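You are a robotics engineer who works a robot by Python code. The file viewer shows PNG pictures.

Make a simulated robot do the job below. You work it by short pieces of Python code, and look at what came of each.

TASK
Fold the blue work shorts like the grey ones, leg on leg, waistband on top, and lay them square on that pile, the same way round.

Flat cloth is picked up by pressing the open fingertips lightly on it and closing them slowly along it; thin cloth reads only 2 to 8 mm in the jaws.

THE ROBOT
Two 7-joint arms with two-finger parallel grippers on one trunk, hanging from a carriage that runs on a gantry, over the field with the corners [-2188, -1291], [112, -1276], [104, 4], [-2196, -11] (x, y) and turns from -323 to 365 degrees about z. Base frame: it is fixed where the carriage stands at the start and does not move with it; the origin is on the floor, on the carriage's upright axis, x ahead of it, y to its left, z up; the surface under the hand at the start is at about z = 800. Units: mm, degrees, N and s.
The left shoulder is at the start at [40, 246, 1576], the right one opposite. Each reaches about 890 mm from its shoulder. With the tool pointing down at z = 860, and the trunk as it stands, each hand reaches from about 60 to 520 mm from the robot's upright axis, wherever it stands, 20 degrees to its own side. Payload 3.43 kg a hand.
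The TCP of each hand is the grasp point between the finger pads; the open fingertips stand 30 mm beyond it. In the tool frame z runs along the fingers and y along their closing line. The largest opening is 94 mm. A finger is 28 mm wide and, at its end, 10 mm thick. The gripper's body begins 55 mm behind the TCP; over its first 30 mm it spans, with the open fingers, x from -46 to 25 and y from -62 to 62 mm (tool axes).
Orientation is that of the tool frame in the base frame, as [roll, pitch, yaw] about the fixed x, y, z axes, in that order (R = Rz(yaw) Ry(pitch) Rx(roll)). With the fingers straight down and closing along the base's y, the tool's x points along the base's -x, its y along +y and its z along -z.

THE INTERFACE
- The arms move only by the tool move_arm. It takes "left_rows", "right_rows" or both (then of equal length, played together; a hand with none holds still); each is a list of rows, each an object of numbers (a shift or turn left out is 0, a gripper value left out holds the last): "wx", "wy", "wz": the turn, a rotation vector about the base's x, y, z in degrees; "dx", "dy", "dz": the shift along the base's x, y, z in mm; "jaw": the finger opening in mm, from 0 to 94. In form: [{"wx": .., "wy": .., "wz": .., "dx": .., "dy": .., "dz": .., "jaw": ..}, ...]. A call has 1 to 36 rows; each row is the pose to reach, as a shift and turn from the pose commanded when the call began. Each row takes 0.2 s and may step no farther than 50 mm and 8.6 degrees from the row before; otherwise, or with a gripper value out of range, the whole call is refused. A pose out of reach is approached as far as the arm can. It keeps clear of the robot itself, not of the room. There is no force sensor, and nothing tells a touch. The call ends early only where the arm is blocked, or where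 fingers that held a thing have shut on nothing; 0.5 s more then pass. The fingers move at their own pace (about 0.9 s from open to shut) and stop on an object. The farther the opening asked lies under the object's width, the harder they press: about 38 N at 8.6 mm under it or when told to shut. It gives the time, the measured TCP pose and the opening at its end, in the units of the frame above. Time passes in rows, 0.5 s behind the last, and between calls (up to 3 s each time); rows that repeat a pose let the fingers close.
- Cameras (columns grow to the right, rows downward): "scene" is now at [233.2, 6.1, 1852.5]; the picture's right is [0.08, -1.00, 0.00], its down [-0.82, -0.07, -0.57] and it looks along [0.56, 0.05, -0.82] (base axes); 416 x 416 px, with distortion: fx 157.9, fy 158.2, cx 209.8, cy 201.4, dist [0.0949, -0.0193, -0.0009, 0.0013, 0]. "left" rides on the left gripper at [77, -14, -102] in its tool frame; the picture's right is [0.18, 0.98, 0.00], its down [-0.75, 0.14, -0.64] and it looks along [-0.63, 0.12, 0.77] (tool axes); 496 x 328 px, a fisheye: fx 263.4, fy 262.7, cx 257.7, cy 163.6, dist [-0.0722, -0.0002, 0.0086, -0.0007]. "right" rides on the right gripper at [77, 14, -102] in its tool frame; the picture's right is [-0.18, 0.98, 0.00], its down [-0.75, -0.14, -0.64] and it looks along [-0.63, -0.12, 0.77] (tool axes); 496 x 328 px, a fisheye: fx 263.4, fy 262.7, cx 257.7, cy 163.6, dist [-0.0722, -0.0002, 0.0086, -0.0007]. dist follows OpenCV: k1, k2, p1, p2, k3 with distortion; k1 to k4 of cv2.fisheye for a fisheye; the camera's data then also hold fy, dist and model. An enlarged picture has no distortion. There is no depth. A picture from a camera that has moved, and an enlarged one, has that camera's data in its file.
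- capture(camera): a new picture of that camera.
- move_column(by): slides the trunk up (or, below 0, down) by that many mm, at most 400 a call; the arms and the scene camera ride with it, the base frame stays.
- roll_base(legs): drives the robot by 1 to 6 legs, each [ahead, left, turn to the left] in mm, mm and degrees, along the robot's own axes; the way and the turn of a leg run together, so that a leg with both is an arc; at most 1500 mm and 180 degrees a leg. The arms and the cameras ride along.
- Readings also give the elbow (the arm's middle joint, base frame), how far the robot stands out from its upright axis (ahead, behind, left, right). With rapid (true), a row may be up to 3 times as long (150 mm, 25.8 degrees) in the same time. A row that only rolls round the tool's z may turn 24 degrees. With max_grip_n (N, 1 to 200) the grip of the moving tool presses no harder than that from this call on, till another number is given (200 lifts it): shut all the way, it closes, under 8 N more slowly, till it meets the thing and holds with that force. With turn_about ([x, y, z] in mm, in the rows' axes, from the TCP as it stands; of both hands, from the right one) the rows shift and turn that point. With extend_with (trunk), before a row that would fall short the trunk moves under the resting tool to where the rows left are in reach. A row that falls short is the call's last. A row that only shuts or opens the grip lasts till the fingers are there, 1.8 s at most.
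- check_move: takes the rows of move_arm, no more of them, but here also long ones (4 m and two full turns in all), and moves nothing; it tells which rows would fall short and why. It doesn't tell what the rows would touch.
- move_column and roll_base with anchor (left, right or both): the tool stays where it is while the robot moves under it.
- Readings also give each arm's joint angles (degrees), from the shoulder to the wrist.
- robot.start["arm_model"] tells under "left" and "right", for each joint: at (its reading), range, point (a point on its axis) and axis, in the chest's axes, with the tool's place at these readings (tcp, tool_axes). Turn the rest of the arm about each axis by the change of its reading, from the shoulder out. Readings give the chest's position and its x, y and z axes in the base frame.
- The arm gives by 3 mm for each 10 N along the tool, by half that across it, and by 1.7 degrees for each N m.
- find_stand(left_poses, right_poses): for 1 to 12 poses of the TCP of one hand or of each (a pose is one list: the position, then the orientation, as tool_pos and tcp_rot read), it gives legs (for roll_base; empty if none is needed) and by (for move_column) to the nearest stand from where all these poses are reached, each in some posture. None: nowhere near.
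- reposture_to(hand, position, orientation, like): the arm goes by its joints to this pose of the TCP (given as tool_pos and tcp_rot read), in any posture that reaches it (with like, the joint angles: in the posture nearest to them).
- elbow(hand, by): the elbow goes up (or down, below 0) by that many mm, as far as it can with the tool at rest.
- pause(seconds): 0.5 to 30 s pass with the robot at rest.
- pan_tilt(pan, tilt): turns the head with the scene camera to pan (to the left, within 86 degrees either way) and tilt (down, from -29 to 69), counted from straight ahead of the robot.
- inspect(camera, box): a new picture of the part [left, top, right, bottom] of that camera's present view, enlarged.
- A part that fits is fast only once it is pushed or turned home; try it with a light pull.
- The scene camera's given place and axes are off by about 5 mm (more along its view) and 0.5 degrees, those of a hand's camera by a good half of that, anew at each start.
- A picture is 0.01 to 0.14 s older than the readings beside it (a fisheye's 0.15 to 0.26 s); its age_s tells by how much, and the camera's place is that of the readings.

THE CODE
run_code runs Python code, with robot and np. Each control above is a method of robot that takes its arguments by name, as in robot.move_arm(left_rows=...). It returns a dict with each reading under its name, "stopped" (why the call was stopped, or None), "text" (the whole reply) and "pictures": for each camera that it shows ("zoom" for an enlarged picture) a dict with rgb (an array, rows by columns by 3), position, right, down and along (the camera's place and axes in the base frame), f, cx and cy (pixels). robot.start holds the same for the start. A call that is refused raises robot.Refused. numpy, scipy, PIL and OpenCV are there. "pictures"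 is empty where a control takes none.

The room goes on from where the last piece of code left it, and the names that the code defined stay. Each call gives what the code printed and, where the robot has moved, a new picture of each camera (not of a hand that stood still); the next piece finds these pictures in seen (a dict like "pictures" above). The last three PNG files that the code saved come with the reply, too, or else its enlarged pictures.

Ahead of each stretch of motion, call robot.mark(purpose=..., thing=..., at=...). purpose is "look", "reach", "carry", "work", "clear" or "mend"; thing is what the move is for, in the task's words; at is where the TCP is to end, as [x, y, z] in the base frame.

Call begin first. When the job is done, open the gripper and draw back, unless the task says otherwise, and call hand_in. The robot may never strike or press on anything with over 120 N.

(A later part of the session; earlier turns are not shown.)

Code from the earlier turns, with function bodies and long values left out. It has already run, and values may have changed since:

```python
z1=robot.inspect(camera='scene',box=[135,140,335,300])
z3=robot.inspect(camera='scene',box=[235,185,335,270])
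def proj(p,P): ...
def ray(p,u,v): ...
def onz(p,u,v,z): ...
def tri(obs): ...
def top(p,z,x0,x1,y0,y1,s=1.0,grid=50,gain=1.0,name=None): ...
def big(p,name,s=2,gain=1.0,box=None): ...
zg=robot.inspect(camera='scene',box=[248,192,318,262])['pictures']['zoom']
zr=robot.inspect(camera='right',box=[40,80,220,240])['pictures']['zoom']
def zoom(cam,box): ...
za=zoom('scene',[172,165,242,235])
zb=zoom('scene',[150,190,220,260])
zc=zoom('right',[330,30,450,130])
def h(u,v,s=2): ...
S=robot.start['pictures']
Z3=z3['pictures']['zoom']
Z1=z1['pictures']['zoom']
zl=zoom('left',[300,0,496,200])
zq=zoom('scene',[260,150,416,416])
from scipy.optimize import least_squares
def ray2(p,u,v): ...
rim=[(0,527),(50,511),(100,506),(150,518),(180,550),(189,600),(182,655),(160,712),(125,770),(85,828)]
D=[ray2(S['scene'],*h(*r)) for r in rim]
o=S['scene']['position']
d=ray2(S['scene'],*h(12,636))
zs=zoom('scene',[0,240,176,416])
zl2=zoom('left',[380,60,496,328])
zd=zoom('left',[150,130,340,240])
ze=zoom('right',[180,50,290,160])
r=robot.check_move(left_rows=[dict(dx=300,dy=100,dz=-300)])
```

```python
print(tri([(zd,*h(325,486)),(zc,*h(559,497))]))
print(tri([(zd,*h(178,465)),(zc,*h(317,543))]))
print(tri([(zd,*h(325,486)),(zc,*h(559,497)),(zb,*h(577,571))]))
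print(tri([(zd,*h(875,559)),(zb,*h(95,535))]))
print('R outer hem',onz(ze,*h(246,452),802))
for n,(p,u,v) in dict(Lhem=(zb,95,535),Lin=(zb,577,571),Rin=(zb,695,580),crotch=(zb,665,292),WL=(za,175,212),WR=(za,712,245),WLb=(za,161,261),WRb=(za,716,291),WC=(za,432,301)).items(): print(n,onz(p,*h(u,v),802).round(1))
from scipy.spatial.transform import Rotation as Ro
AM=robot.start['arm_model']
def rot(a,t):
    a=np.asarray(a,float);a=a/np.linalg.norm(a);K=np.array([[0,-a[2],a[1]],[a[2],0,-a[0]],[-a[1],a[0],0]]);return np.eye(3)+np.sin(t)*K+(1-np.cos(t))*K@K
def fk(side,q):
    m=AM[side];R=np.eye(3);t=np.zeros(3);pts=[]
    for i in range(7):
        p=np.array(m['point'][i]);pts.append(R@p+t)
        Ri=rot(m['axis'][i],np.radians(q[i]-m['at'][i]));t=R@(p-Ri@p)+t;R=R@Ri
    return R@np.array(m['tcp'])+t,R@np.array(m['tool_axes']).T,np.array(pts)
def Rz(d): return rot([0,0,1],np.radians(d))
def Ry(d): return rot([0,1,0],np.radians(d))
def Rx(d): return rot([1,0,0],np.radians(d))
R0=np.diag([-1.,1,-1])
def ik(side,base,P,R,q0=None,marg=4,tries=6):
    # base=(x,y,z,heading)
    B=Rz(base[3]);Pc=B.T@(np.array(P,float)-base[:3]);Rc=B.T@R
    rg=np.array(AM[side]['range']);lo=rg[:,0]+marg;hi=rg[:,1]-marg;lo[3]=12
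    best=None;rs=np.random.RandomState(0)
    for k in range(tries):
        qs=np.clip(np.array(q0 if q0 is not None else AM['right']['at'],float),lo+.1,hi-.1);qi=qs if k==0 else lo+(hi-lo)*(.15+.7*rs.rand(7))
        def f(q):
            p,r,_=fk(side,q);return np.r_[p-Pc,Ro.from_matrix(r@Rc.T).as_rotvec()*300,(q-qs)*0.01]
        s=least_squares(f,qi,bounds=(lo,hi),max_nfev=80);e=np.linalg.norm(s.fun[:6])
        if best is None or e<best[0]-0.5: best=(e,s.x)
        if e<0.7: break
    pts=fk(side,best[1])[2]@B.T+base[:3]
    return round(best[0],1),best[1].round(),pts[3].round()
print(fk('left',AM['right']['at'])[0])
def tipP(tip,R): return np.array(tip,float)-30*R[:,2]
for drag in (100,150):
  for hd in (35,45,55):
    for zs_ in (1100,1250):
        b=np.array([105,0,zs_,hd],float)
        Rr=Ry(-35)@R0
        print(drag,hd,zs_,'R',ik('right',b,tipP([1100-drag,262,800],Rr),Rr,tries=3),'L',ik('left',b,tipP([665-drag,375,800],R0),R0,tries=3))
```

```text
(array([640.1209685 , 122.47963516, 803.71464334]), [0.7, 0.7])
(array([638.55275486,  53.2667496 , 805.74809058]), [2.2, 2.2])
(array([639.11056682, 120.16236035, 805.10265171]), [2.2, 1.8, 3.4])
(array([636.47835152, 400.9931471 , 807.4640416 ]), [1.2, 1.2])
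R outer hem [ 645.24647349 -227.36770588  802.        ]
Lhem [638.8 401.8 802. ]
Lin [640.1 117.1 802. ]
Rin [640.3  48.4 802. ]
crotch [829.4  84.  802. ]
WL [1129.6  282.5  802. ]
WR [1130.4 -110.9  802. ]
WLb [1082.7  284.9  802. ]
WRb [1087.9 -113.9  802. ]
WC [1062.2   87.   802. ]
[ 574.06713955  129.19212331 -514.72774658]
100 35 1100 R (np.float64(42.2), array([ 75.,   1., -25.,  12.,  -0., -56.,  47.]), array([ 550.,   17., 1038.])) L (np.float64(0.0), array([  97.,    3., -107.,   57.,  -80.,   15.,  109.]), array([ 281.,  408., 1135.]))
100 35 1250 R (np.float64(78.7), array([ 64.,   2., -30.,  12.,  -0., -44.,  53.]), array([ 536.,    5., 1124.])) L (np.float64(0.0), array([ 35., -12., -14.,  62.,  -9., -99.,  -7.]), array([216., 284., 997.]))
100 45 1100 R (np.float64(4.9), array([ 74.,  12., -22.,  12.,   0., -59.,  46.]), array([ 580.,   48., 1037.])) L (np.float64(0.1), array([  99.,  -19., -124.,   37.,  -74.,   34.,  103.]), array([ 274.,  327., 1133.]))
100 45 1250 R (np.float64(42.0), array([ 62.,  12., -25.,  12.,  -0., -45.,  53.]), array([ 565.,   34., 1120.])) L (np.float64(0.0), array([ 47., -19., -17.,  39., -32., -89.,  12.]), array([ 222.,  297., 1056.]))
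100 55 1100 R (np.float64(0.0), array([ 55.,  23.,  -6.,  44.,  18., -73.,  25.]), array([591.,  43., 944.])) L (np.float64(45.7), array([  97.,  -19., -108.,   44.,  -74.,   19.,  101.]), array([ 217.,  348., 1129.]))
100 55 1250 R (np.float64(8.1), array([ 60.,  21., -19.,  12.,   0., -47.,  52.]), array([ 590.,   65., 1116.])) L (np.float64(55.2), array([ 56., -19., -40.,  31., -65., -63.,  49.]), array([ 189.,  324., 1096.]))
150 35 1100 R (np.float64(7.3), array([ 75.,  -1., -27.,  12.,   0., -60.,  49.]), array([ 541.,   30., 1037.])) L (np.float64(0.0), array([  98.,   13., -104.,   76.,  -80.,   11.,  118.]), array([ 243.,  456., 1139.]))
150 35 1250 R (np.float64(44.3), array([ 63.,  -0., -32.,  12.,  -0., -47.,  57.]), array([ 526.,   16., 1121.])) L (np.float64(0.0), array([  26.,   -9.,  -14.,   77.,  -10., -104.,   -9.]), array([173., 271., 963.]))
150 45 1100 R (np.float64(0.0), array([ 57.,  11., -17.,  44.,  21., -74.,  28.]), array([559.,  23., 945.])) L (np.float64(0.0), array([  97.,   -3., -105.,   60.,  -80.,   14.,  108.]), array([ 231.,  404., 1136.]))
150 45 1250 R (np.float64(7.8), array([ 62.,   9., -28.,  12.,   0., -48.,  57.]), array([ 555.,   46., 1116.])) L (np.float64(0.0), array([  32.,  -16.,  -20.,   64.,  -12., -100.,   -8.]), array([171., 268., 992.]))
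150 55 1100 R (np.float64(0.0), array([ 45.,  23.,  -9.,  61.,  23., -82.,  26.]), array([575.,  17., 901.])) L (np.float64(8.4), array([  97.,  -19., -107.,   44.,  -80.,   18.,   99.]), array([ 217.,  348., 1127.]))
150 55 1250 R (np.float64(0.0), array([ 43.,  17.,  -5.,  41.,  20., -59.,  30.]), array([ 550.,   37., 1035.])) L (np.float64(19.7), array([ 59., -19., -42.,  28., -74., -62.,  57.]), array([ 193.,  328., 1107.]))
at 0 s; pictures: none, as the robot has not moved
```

```python
from scipy.interpolate import PchipInterpolator
ST={'r':robot.start}; CMD={}
def meas(r,s): return np.array(r[s+'_tool_pos'],float),Ro.from_euler('xyz',r[s+'_tcp_rot'],degrees=True).as_matrix()
def sync(r,sides=('left','right')):
    for s in sides: CMD[s]=meas(r,s)
def show(r):
    ST['r']=r
    print('t',r.get('t'),'stopped',r['stopped'],'| base',r.get('robot x, y, heading'),'chest',r.get('chest position'))
    for s in ('left','right'):
        if s+'_tool_pos' in r:
            p,R=meas(r,s)
            print(' ',s,r[s+'_tool_pos'],r[s+'_tcp_rot'],'tip',(p+30*R[:,2]).round(1),'w',r[s+'_width'],'err',(p-CMD[s][0]).round(1) if s in CMD else '','elb',r.get(s+'_elbow'),'q',np.round(r.get(s+'_joint angles',[])))
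    ex=[k for k in r if 'short' in k]
    for k in ex: print('  !!',k,r[k])
def curve(s,keys,ease=True):
    # keys: (row number, fingertip position, R, jaw or None); returns absolute poses per row
    P0,Rs=CMD[s];n=keys[-1][0]
    ts=[0]+[k[0] for k in keys];tips=[P0+30*Rs[:,2]]+[np.array(k[1],float) for k in keys]
    rv=[np.zeros(3)]+[Ro.from_matrix(k[2]@Rs.T).as_rotvec() for k in keys]
    Y=np.c_[np.array(tips),np.array(rv)]
    if ease: f=PchipInterpolator([-1]+ts+[n+1],np.r_[Y[:1],Y,Y[-1:]])
    else: f=lambda t:np.array([np.interp(t,ts,Y[:,i]) for i in range(6)])
    jk=[(k[0],k[3]) for k in keys if k[3] is not None]
    j0=JAW[s];out=[]
    jt=[0];jv=[j0]
    for k in keys: jt.append(k[0]);jv.append(k[3] if k[3] is not None else jv[-1])
    for t in range(1,n+1):
        y=f(t);R=Ro.from_rotvec(y[3:]).as_matrix()@Rs
        out.append((y[:3]-30*R[:,2],R,float(np.interp(t,jt,jv))))
    return out
JAW={'left':94.,'right':94.}
def torows(s,poses):
    P0,Rs=CMD[s];rows=[];pj=JAW[s];pp,pr=P0,Rs;mx=[0,0]
    for P,R,j in poses:
        w=np.degrees(Ro.from_matrix(R@Rs.T).as_rotvec());d=P-P0
        row=dict(dx=float(d[0]),dy=float(d[1]),dz=float(d[2]),wx=float(w[0]),wy=float(w[1]),wz=float(w[2]))
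        if abs(j-pj)>1e-6: row['jaw']=float(j);pj=j
        mx=[max(mx[0],np.linalg.norm(P-pp)),max(mx[1],np.degrees(Ro.from_matrix(R@pr.T).magnitude()))];pp,pr=P,R
        rows.append(row)
    print('  ',s,'rows',len(rows),'max step',np.round(mx,1))
    return rows
def go(L=None,Rr=None,check=False,**kw):
    a={}
    if L: a['left_rows']=torows('left',L)
    if Rr: a['right_rows']=torows('right',Rr)
    c=robot.check_move(**a)
    bad=any('short' in k for k in c)
    if check or bad:
        print('CHECK',c['text']);return None
    r=robot.move_arm(**a,**kw)
    for s,p in (('left',L),('right',Rr)):
        if p: CMD[s]=(p[-1][0],p[-1][1]);JAW[s]=p[-1][2]
    show(r);return r
robot.mark(purpose='reach',thing='hems of the blue work shorts',at=[668,372,870])
r=robot.roll_base(legs=[[100,0,0]]);sync(r);show(r)
r=robot.move_column(by=-160);sync(r);show(r)
RR=Rz(90)@R0
L=curve('left',[(7,[590,325,900],R0,70),(12,[664,380,845],R0,64)])
Rr=curve('right',[(12,[676,-90,845],RR,60)])
r=go(L,Rr)
```

```text
t 1.4 stopped None | base [101.1, 1.1, -0.2] chest [100.0, -0.0, 1575.6]
  left [369.7, 174.1, 1135.3] [180.0, 0.0, -179.9] tip [ 369.7  174.1 1105.3] w 94.0 err [0. 0. 0.] elb [30.0, 280.1, 1255.0] q [ -24.    7.  -16.  131.   -0. -106.   18.]
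  right [674.3, -128.9, 1061.0] [-180.0, 0.0, 180.0] tip [ 674.3 -128.9 1031. ] w 94.0 err [0. 0. 0.] elb [322.0, -204.0, 1291.0] q [ 27.  -6. -11.  61.   4. -89.   9.]
t 3.9 stopped None | base [98.2, -0.5, -0.0] chest [100.5, 0.0, 1415.7]
  left [370.2, 174.2, 975.9] [180.0, 0.1, 180.0] tip [370.3 174.2 945.9] w 94.0 err [0. 0. 0.] elb [31.0, 280.0, 1096.0] q [ -24.    7.  -16.  131.   -0. -106.   18.]
  right [674.8, -129.2, 901.1] [-180.0, 0.0, 180.0] tip [ 674.8 -129.2  871.1] w 94.0 err [0. 0. 0.] elb [322.0, -204.0, 1131.0] q [ 27.  -6. -11.  61.   4. -88.   9.]
   left rows 12 max step [51.8  0. ]
   right rows 12 max step [ 5.8 11.1]
CHECK left hand would fall short: row 2, 3, 4, 5, 6, 7, 8, 9, 10, 11, 12 (row 2: the arm would meet the robot's body; short by 29.0 mm and 0.0 degrees; another posture of the arm reaches the last pose; with extend_with the robot looks for a place from which the rows are in reach)
at 4 s; pictures: scene, right, left
```

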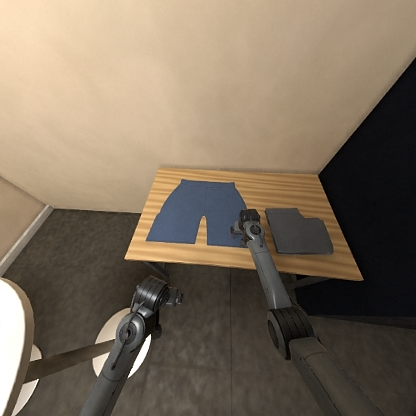

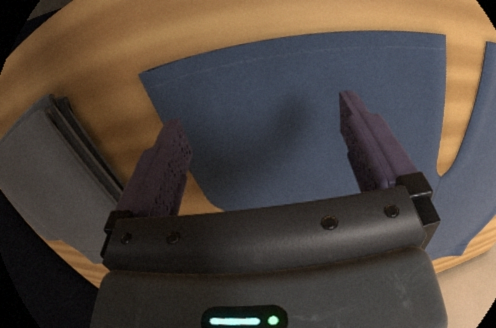

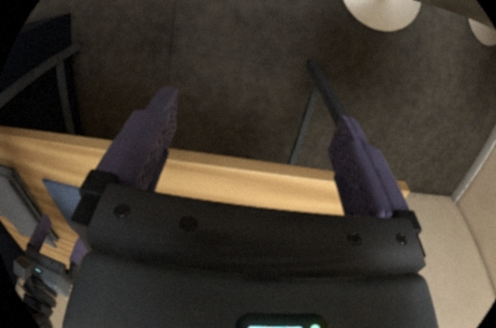

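```python
S1=dict(seen)
zg2=zoom('scene',[258,190,338,270]); big(zg2,'a.png',2,1.8)
zh=zoom('right',[110,40,210,130]); big(zh,'b.png',2,1.5)
zi=zoom('right',[0,80,150,280]); big(zi,'c.png',2,1.8)
for keys in ([(4,[480,200,925],R0,80),(9,[610,310,885],R0,70),(14,[664,380,845],R0,64)],
             [(5,[510,185,925],R0,80),(10,[620,300,885],R0,70),(14,[664,380,845],R0,64)]):
    go(curve('left',keys),check=True)
```

```text
left rows 14 max step [39.5  0. ]
CHECK every row is in reach
   left rows 14 max step [37.3  0. ]
CHECK every row is in reach
at 4 s; pictures: scene, a.png, b.png, c.png
```

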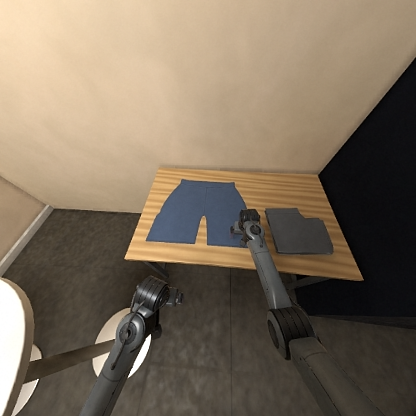

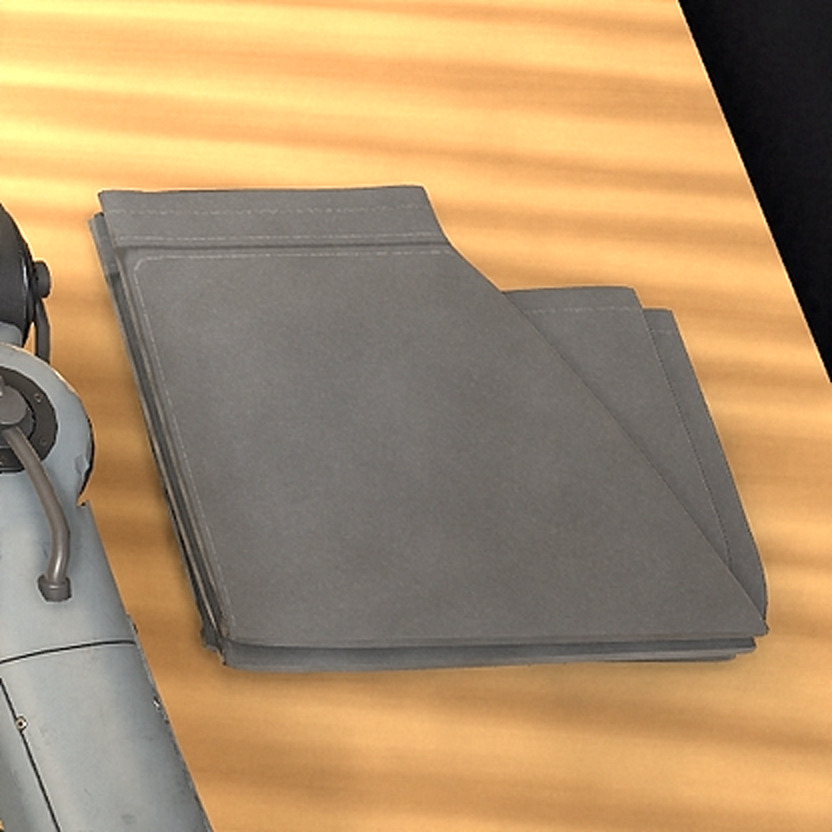

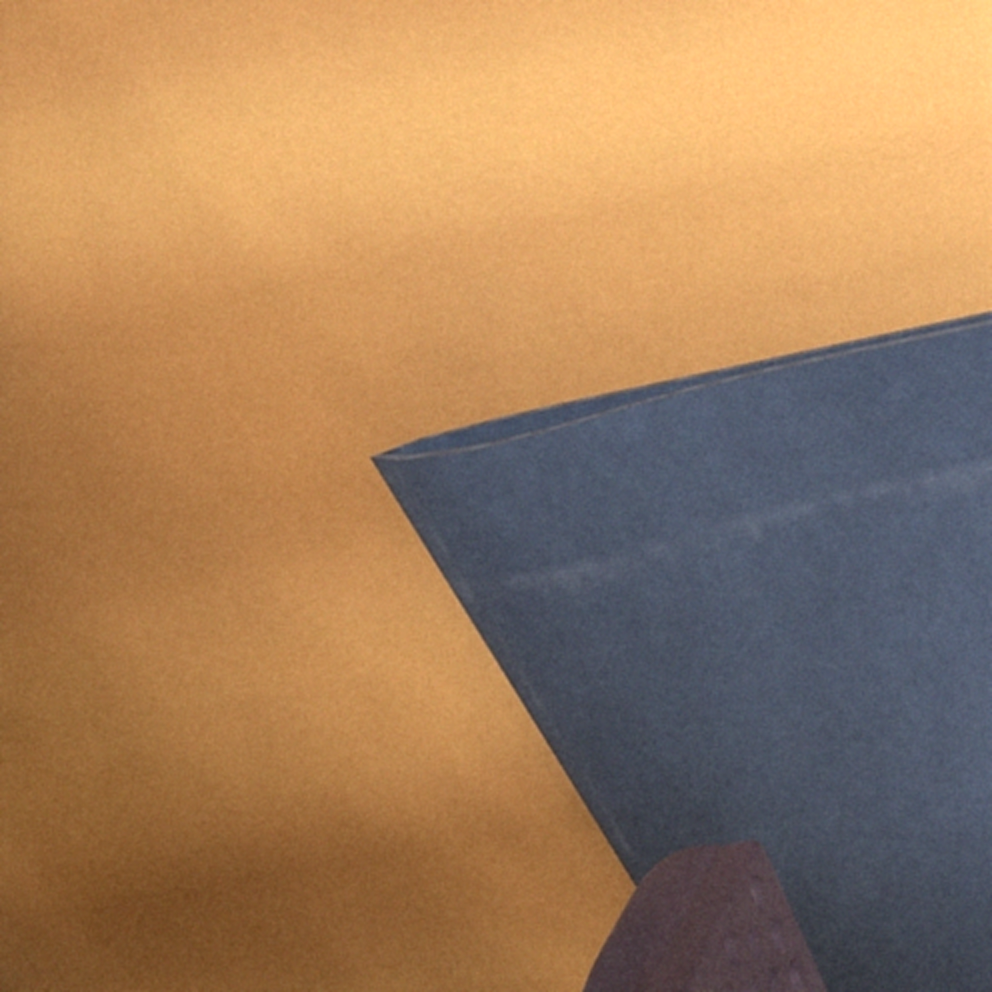

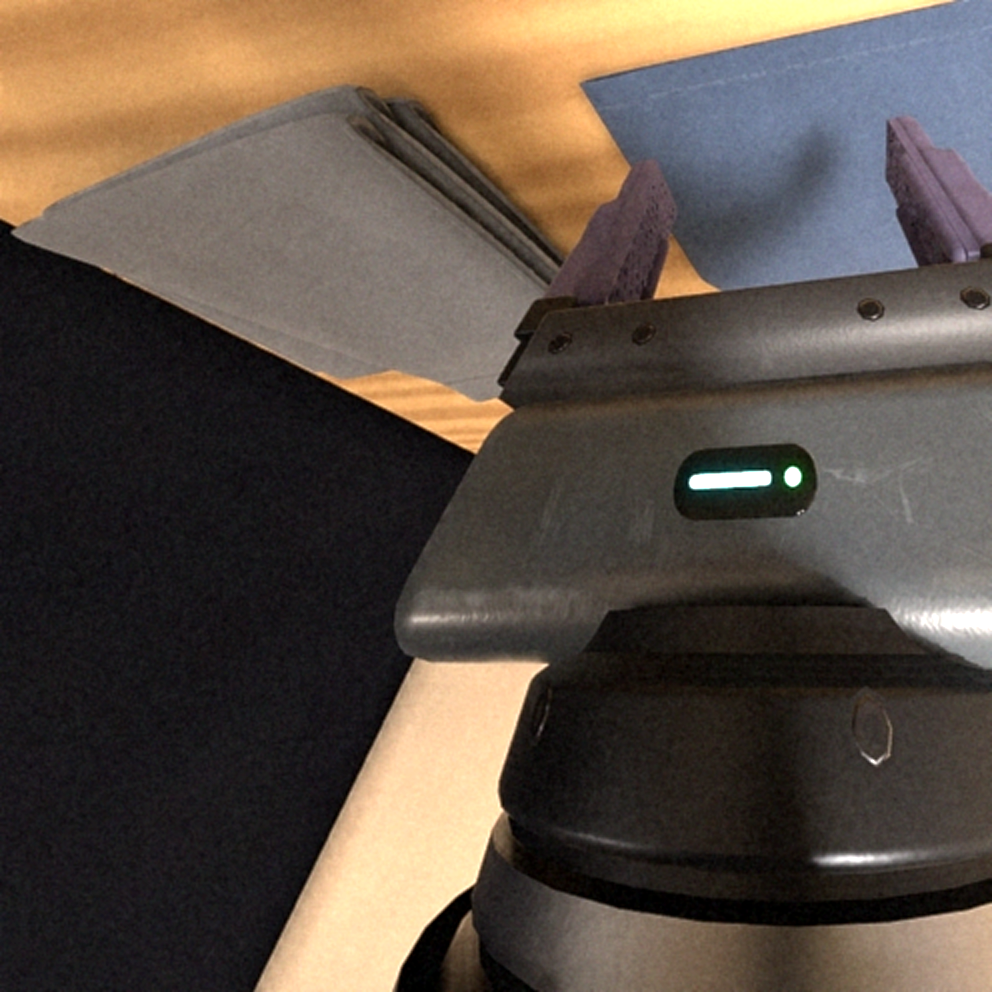

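```python
print('R outer hem',tri([(ze,*h(246,452)),(zh,*h(371,457))]))
print('grey NR',tri([(zg2,*h(768,630)),(zi,*h(12,235)),(zr,*h(167,467))]))
print('grey NL',tri([(zg2,*h(226,638)),(zi,*h(355,120)),(zr,*h(680,322))]))
print('grey waist R',tri([(zg2,*h(424,186)),(zi,*h(483,401))]))
print('grey hem R',tri([(zg2,*h(636,288)),(zi,*h(340,379)),(zr,*h(470,716))]))
top(zg2,828,600,960,-680,-260,s=2.0,gain=1.8,name='top.png')
L=curve('left',[(4,[480,200,925],R0,80),(9,[610,310,885],R0,70),(15,[664,380,840],R0,64)])
Rr=curve('right',[(15,[676,-90,840],RR,60)])
r=go(L,Rr)
```

```text
R outer hem (array([ 643.02282092, -225.66123034,  807.92268332]), [0.2, 0.2])
grey NR (array([ 657.79838822, -608.60306313,  832.13957871]), [2.4, 2.8, 4.8])
grey NL (array([ 632.83435928, -331.37014615,  830.07206987]), [3.2, 2.0, 4.4])
grey waist R (array([ 926.37527746, -494.85137587,  827.51306247]), [5.6, 5.6])
grey hem R (array([ 864.36372064, -604.85007392,  823.06270556]), [4.0, 2.8, 5.5])
   left rows 15 max step [40.1  0. ]
   right rows 15 max step [5. 9.]
Traceback (most recent call last):
  File "code10", line 10, in <module>
    r=go(L,Rr)
  File "code8", line 51, in go
    r=robot.move_arm(**a,**kw)
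Refused: row 7 steps farther than a row can; nothing moved
at 4 s; pictures: scene, top.png
```

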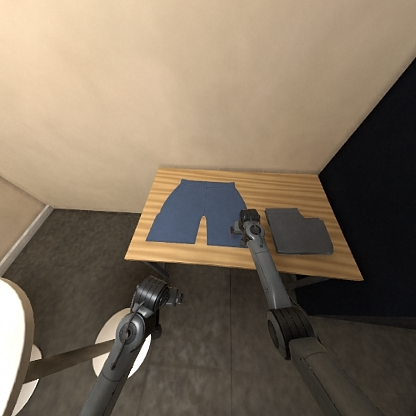

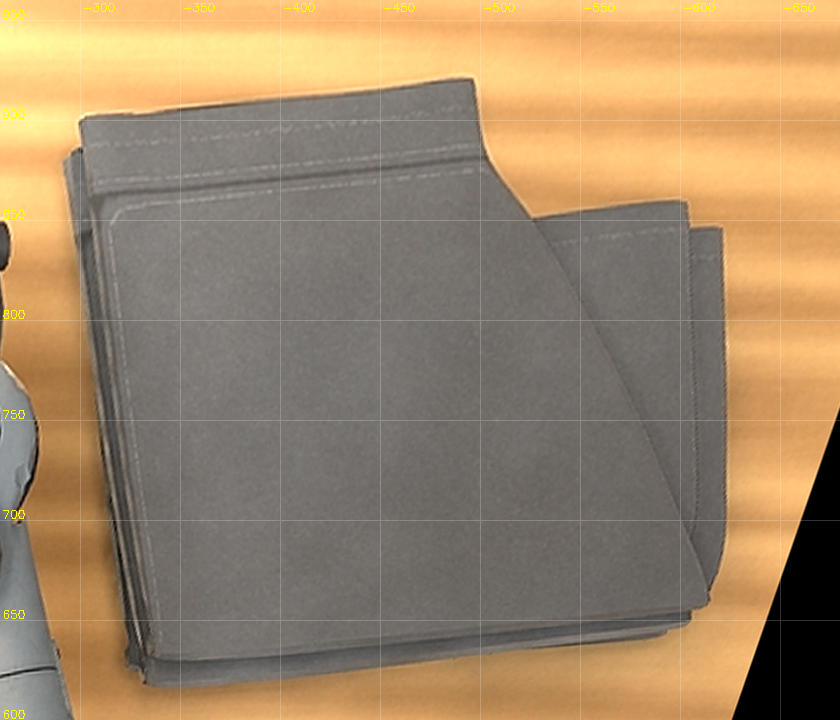

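```python
L=curve('left',[(4,[470,197,925],R0,80),(10,[610,310,885],R0,70),(16,[664,380,840],R0,64)])
Rr=curve('right',[(8,[675,-108,858],Rz(45)@R0,77),(16,[676,-90,840],RR,60)])
r=go(L,Rr)
```

```text
left rows 16 max step [34.8  0. ]
   right rows 16 max step [4.2 7.5]
t 8.7 stopped None | base [98.1, -0.5, -0.0] chest [100.4, 0.0, 1416.0]
  left [663.9, 379.6, 869.4] [179.8, -0.1, 180.0] tip [663.8 379.7 839.4] w 64.1 err [-0.1 -0.4 -0.6] elb [321.0, 311.0, 1135.0] q [ 28.  10.  12.  54. -22. -83.   7.]
  right [676.0, -89.5, 869.5] [179.9, 0.0, -89.8] tip [675.9 -89.5 839.5] w 59.0 err [ 0.   0.5 -0.5] elb [364.0, -215.0, 1161.0] q [ 36.  -4. -18.  43. -35. -77. -40.]
at 9 s; pictures: scene, right, left
```

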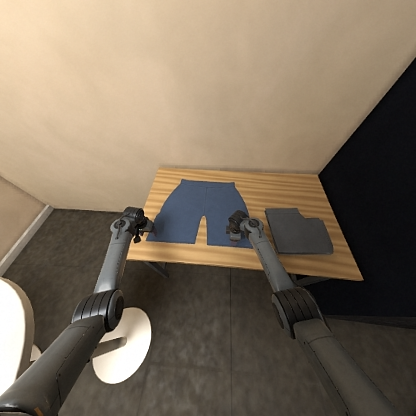

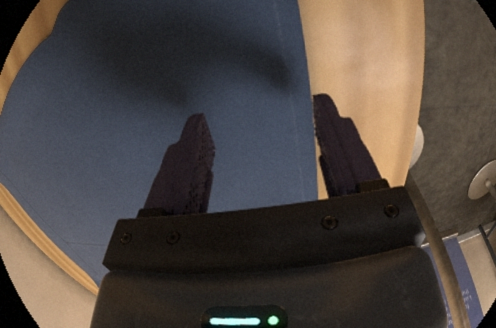

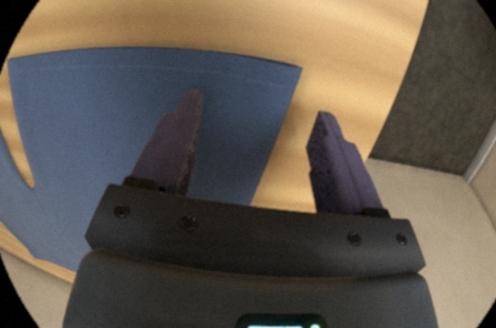

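```python
S2=dict(seen)
zj=zoom('left',[250,30,350,130]); big(zj,'a.png',2,1.3)
zk=zoom('left',[0,30,70,100]); big(zk,'b.png',2,1.3)
zm=zoom('right',[260,0,440,180]); big(zm,'c.png',2,1.5)
```

```text
at 9 s; pictures: a.png, b.png, c.png
```

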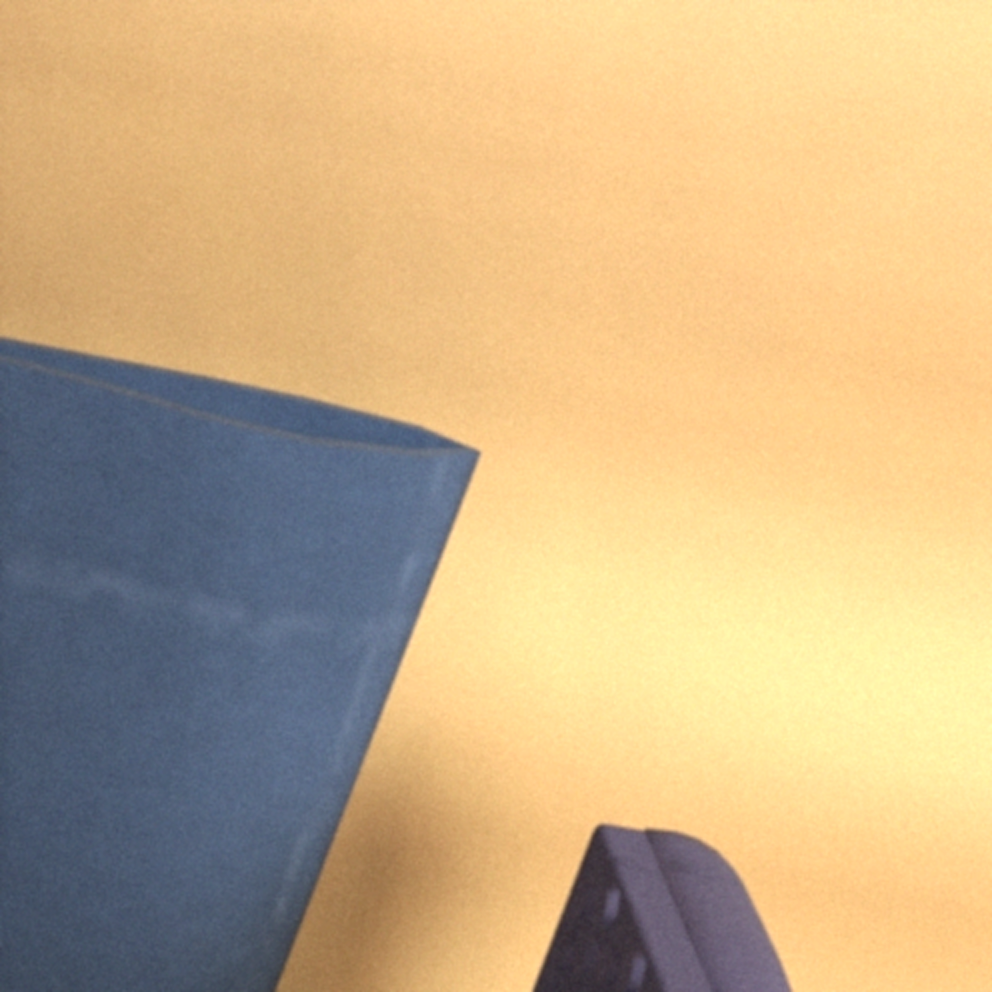

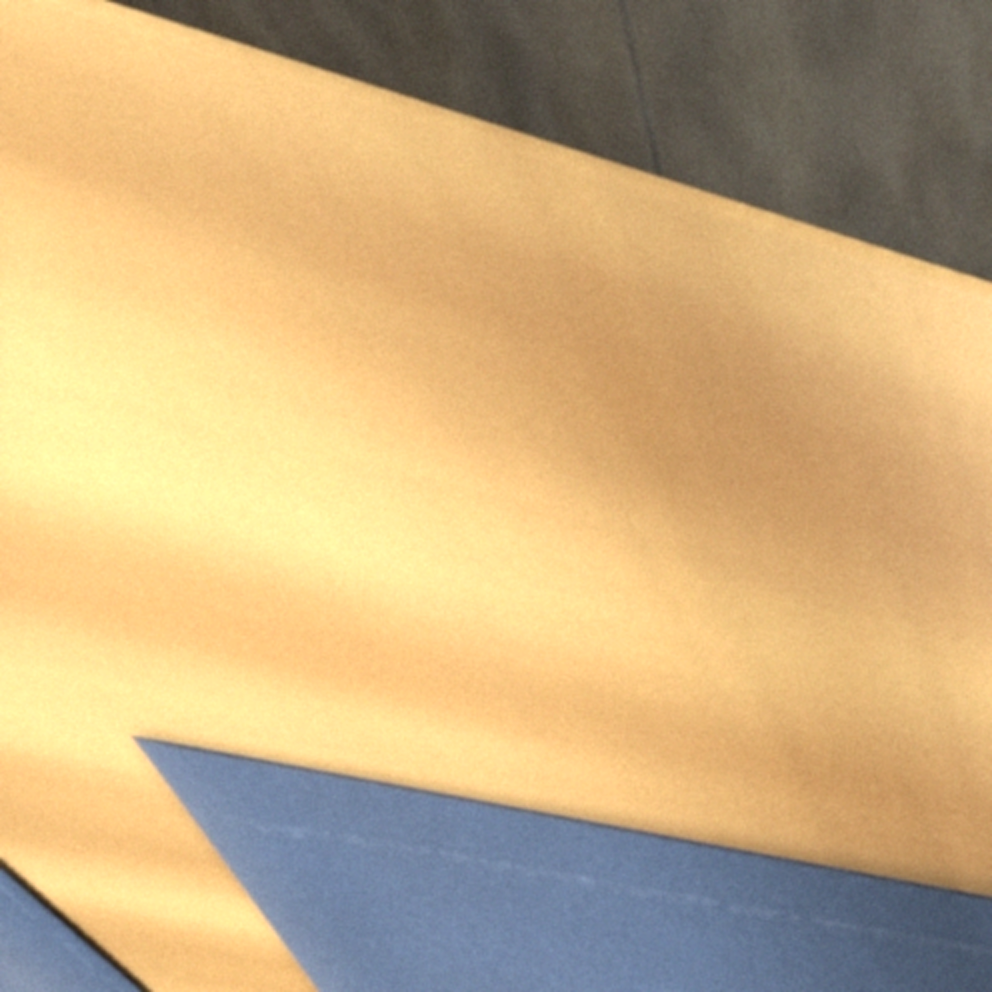

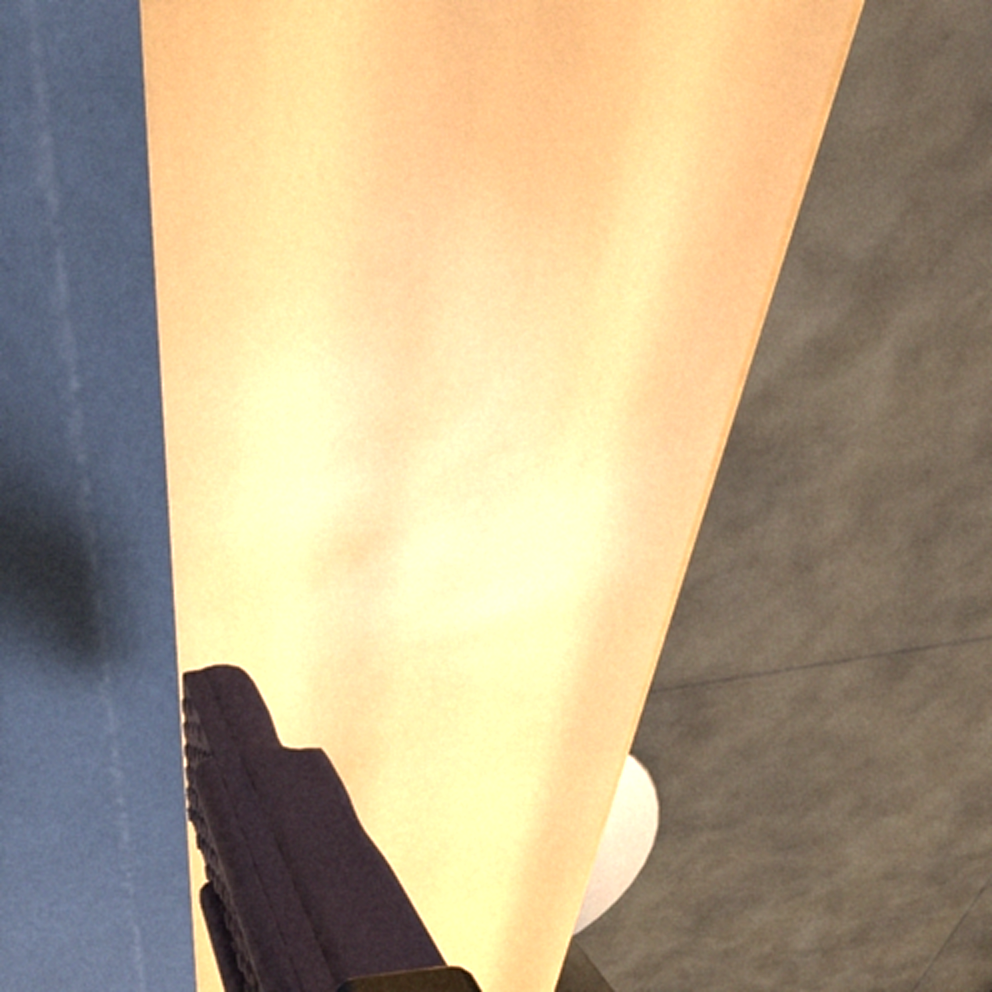

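```python
print('L outer',tri([(zj,*h(480,452)),(zd,*h(875,559))]),tri([(zj,*h(480,452)),(zb,*h(95,535))]))
print('L inner',tri([(zk,*h(134,736)),(zd,*h(325,486))]),tri([(zk,*h(134,736)),(zc,*h(559,497))]))
for z in (800,804,808):
    print(z,'corner',onz(zj,*h(480,452),z).round(1),'seam',onz(zj,*h(277,990),z).round(1),'hemR',onz(zm,*h(142,5),z).round(1),onz(zm,*h(176,640),z).round(1),'edge',onz(zm,*h(862,3),z).round(1),onz(zm,*h(630,755),z).round(1),onz(zk,*h(108,2),z).round(1),onz(zk,*h(990,281),z).round(1))
```

```text
L outer (array([636.69716777, 403.81578479, 806.88353411]), [1.3, 1.3]) (array([644.92071919, 410.10184498, 782.39352976]), [1.7, 1.7])
L inner (array([637.75763243, 122.43922886, 804.49560726]), [0.5, 0.5]) (array([638.83072184, 122.33489012, 804.47750193]), [1.5, 1.5])
800 corner [638.3 406.7 800. ] seam [691.5 402.8 800. ] hemR [ 638.1 -180.9  800. ] [637.8 -88.7 800. ] edge [ 540.6 -163.2  800. ] [538.9 -43.3 800. ] [537.5 197.6 800. ] [536.4 324.2 800. ]
804 corner [637.1 405.7 804. ] seam [689.  401.9 804. ] hemR [ 638.7 -180.5  804. ] [638.4 -90.5 804. ] edge [ 543.4 -163.3  804. ] [541.7 -46.2 804. ] [538.6 201.5 804. ] [537.6 325.2 804. ]
808 corner [635.9 404.7 808. ] seam [686.6 401.  808. ] hemR [ 639.2 -180.2  808. ] [638.9 -92.3 808. ] edge [ 546.2 -163.3  808. ] [544.6 -49.  808. ] [539.8 205.4 808. ] [538.8 326.1 808. ]
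at 9 s; pictures: none, as the robot has not moved
```

```python
L=curve('left',[(4,[660,381,809],R0,54),(7,[660,381,802],R0,54)])
Rr=curve('right',[(4,[677,-90,809],RR,50),(7,[677,-90,802],RR,50)])
r=go(L,Rr)
big(robot.capture(camera='left')['pictures']['left'],'a.png',2,1.3)
big(robot.capture(camera='right')['pictures']['right'],'b.png',2,1.6)
```

```text
left rows 7 max step [10.5  0. ]
   right rows 7 max step [10.4  0. ]
t 10.4 stopped None | base [98.1, -0.5, -0.0] chest [100.6, 0.0, 1416.1]
  left [660.4, 381.3, 833.1] [179.9, -0.1, 180.0] tip [660.3 381.4 803.1] w 54.0 err [0.4 0.3 1.1] elb [328.0, 317.0, 1141.0] q [ 29.  11.  10.  46. -20. -75.   6.]
  right [677.9, -89.1, 833.2] [179.8, 0.0, -89.8] tip [677.8 -89.1 803.2] w 50.0 err [0.9 0.9 1.2] elb [381.0, -206.0, 1179.0] q [ 40.  -5. -22.  30. -28. -68. -44.]
at 10 s; pictures: scene, right, left, a.png, b.png
```

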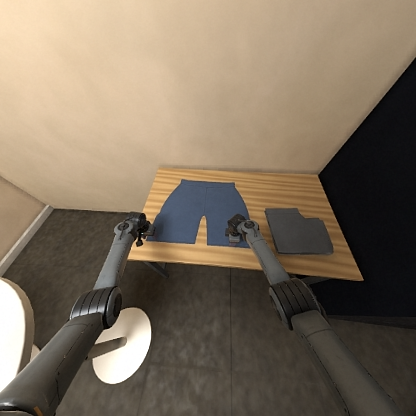

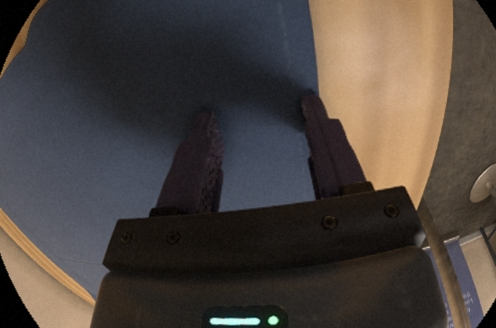

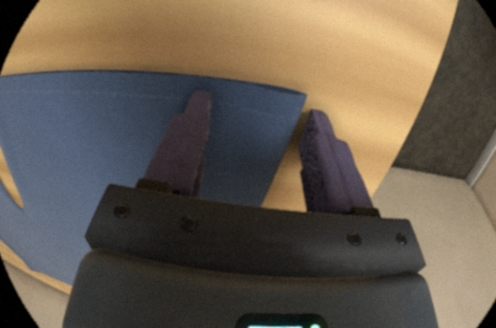

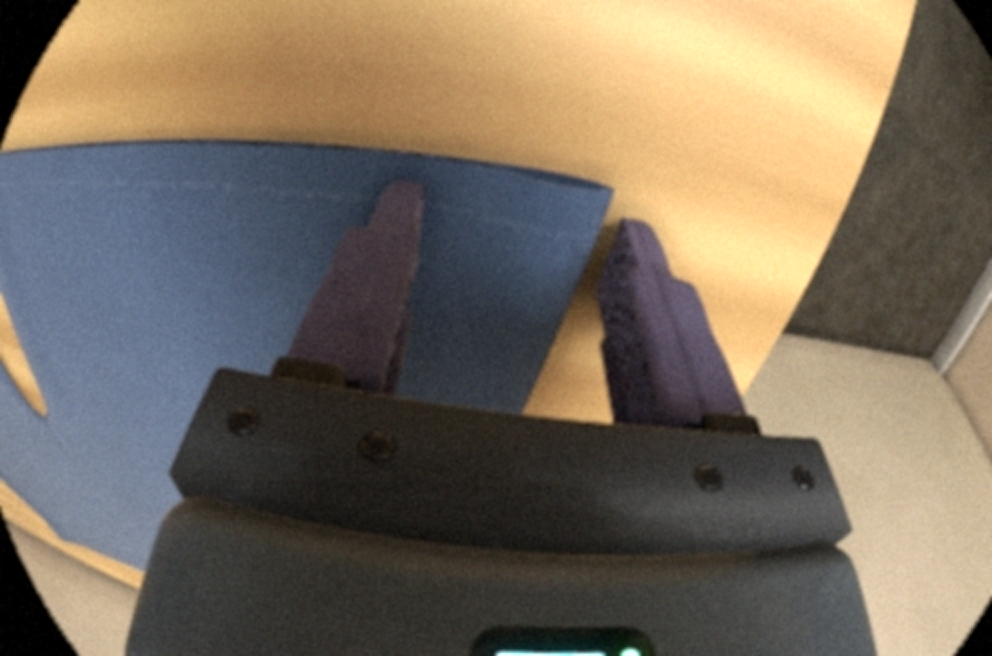

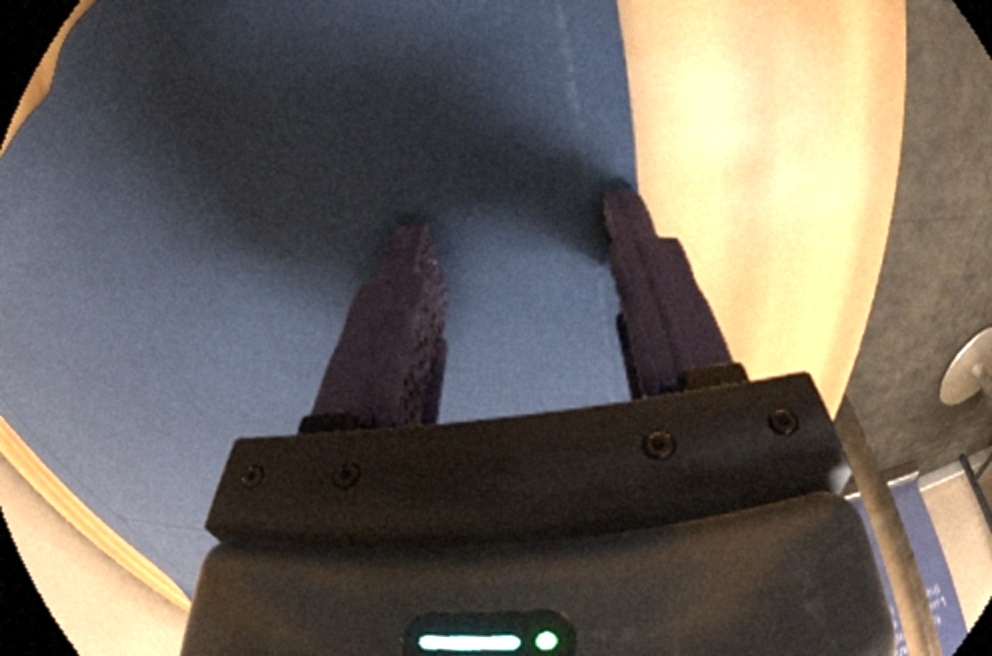

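```python
def pinch(s,d,n=8,dz=0,hold=2):
    # close slowly; the TCP shifts by d meanwhile
    P,R=CMD[s];j=JAW[s];out=[]
    for i in range(1,n+1):
        a=i/n;out.append((P+np.array(d,float)*a+[0,0,dz*min(1,2*a)],R,j*(1-a)))
    return out+[out[-1]]*hold
r=go(pinch('left',[0,-22,0],dz=-0.7),pinch('right',[20,0,0],dz=-0.7))
def caps(gl=1.3,gr=1.7):
    big(robot.capture(camera='left')['pictures']['left'],'a.png',2,gl)
    big(robot.capture(camera='right')['pictures']['right'],'b.png',2,gr)
caps()
big(zoom('scene',[125,165,275,275]),'c.png',2,1.3)
```

```text
left rows 10 max step [2.8 0. ]
   right rows 10 max step [2.5 0. ]
t 12.7 stopped None | base [98.2, -0.5, -0.0] chest [100.9, 0.4, 1416.1]
  left [661.7, 360.7, 833.7] [-179.9, 0.0, 180.0] tip [661.7 360.6 803.7] w 7.2 err [1.7 1.7 2.4] elb [324.0, 307.0, 1136.0] q [ 28.  10.   8.  48. -19. -76.   7.]
  right [698.4, -89.0, 833.0] [-179.7, -0.1, -89.9] tip [698.6 -89.1 803. ] w 9.0 err [1.4 1.  1.7] elb [410.0, -183.0, 1218.0] q [ 49.  -9. -19.  14. -18. -61. -55.]
at 13 s; pictures: scene, right, left, a.png, b.png, c.png
```

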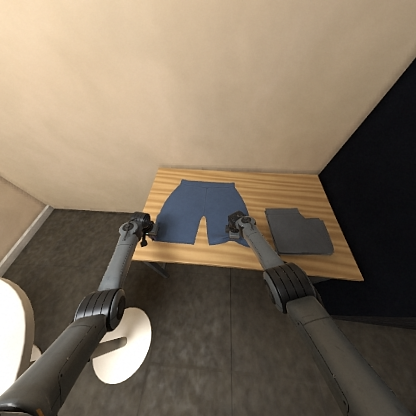

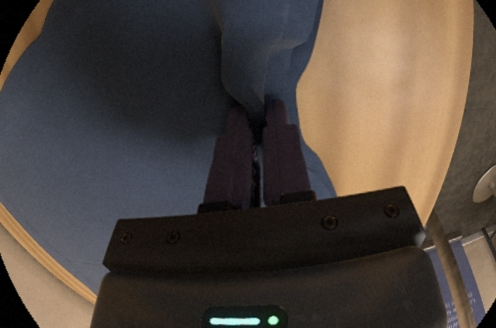

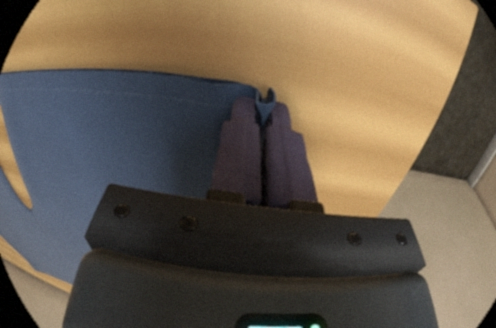

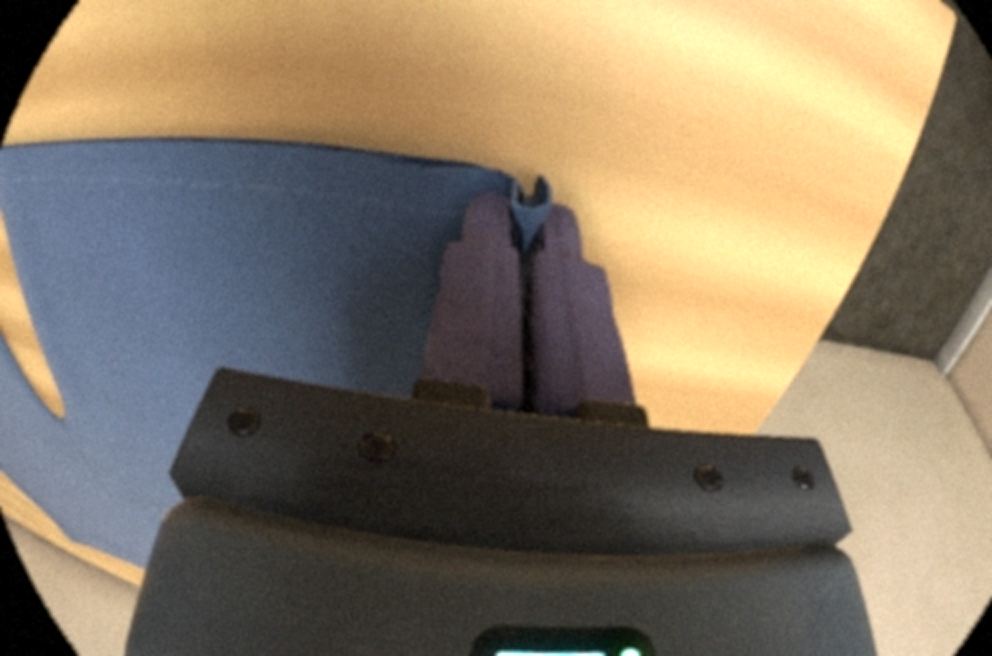

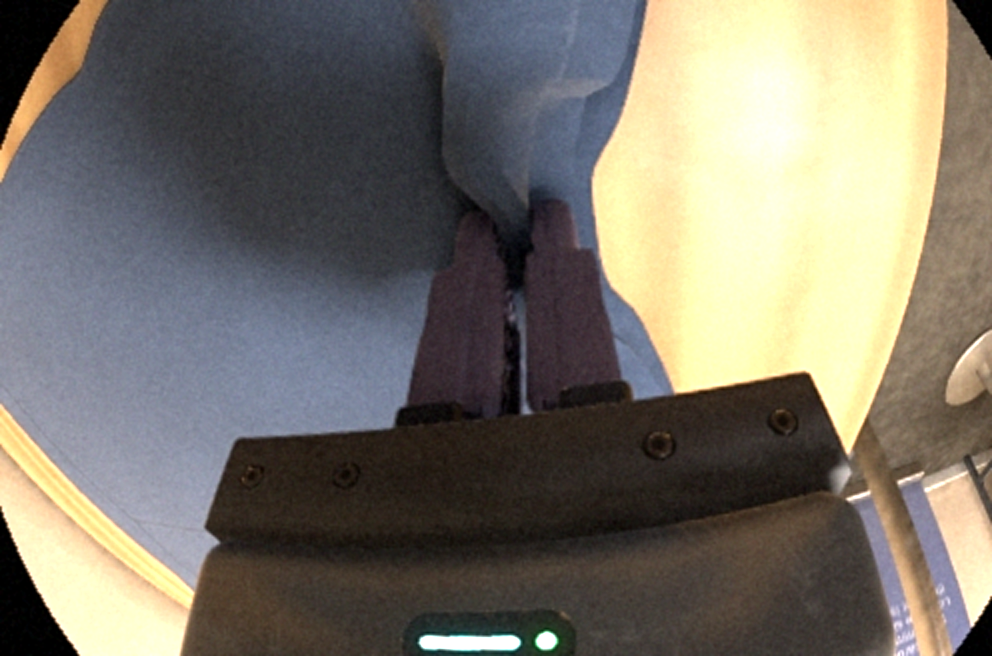

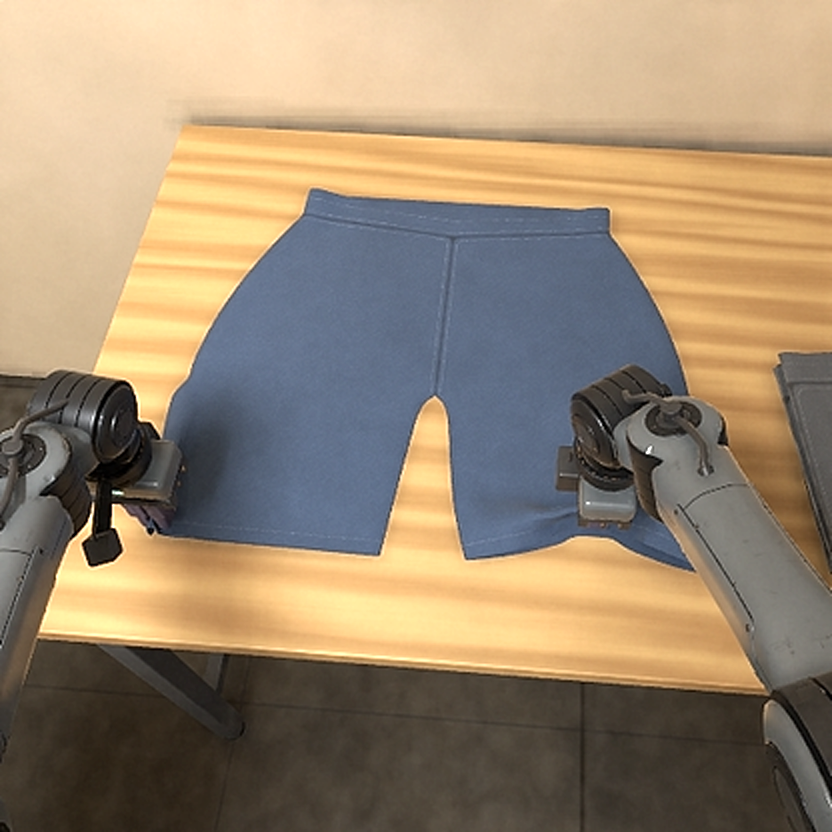

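```python
sc=robot.capture(camera='scene')['pictures']['scene']
big(sc,'a.png',4,1.0,box=[0,260,160,416])
def follow(side,q,base,poses):
    # least-motion tracking, to guess the elbow
    out=[];q=np.array(q,float)
    for P,R,_ in poses:
        e,q,el=ik(side,np.array(base,float),P,R,q0=q,tries=1,marg=1);out.append((e,q,el))
    return out
L=curve('left',[(2,[652,360,809],R0,None),(12,[482,360,811],R0,None)])
for o in follow('left',ST['r']['left_joint angles'],[100.5,0,1416,0],L)[::3]: print(o)
```

```text
(np.float64(0.0), array([ 27.,   9.,   9.,  50., -20., -77.,   7.]), array([ 319.,  306., 1133.]))
(np.float64(0.0), array([ 20.,   8.,  12.,  61., -22., -81.,   8.]), array([ 284.,  299., 1112.]))
(np.float64(0.0), array([  8.,   4.,  18.,  77., -26., -86.,   7.]), array([ 217.,  282., 1086.]))
(np.float64(0.0), array([ -2.,   1.,  22.,  89., -29., -87.,   7.]), array([ 160.,  262., 1077.]))
at 13 s; pictures: a.png
```

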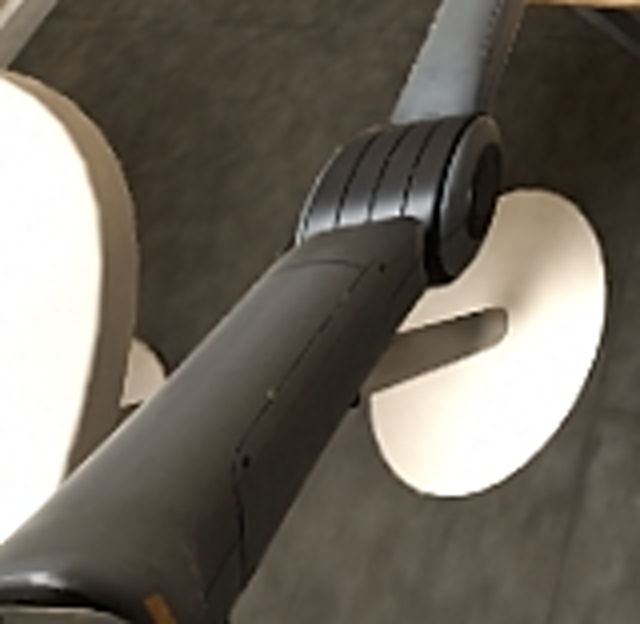

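```python
robot.mark(purpose='work',thing='blue work shorts (draw them within reach)',at=[482,360,841])
L=curve('left',[(2,[654,360,808],R0,None),(14,[482,360,811],R0,None)])
Rr=curve('right',[(2,[691,-89.5,808],RR,None),(14,[519,-89.5,811],RR,None)])
r=go(L,Rr)
zz=zoom('scene',[110,170,290,310]);big(zz,'c.png',2,1.3)
top(zz,804,400,1050,-350,480,s=1.2,name='top.png',gain=1.3);
```

```text
left rows 14 max step [20.4  0. ]
   right rows 14 max step [20.4  0. ]
t 15.8 stopped None | base [98.2, -0.5, -0.0] chest [100.5, 0.0, 1415.4]
  left [481.6, 359.6, 840.7] [-179.8, -0.1, 180.0] tip [481.5 359.5 810.7] w 6.8 err [-0.4 -0.4 -0.3] elb [146.0, 255.0, 1075.0] q [ -4.  -1.  24.  92. -30. -88.   6.]
  right [519.2, -89.6, 841.4] [-179.9, -0.1, -90.0] tip [519.3 -89.7 811.4] w 9.0 err [ 0.2 -0.1  0.4] elb [203.0, -238.0, 1081.0] q [  6.   0. -18.  82. -33. -87. -38.]
at 17 s; pictures: scene, right, left, c.png, top.png
```

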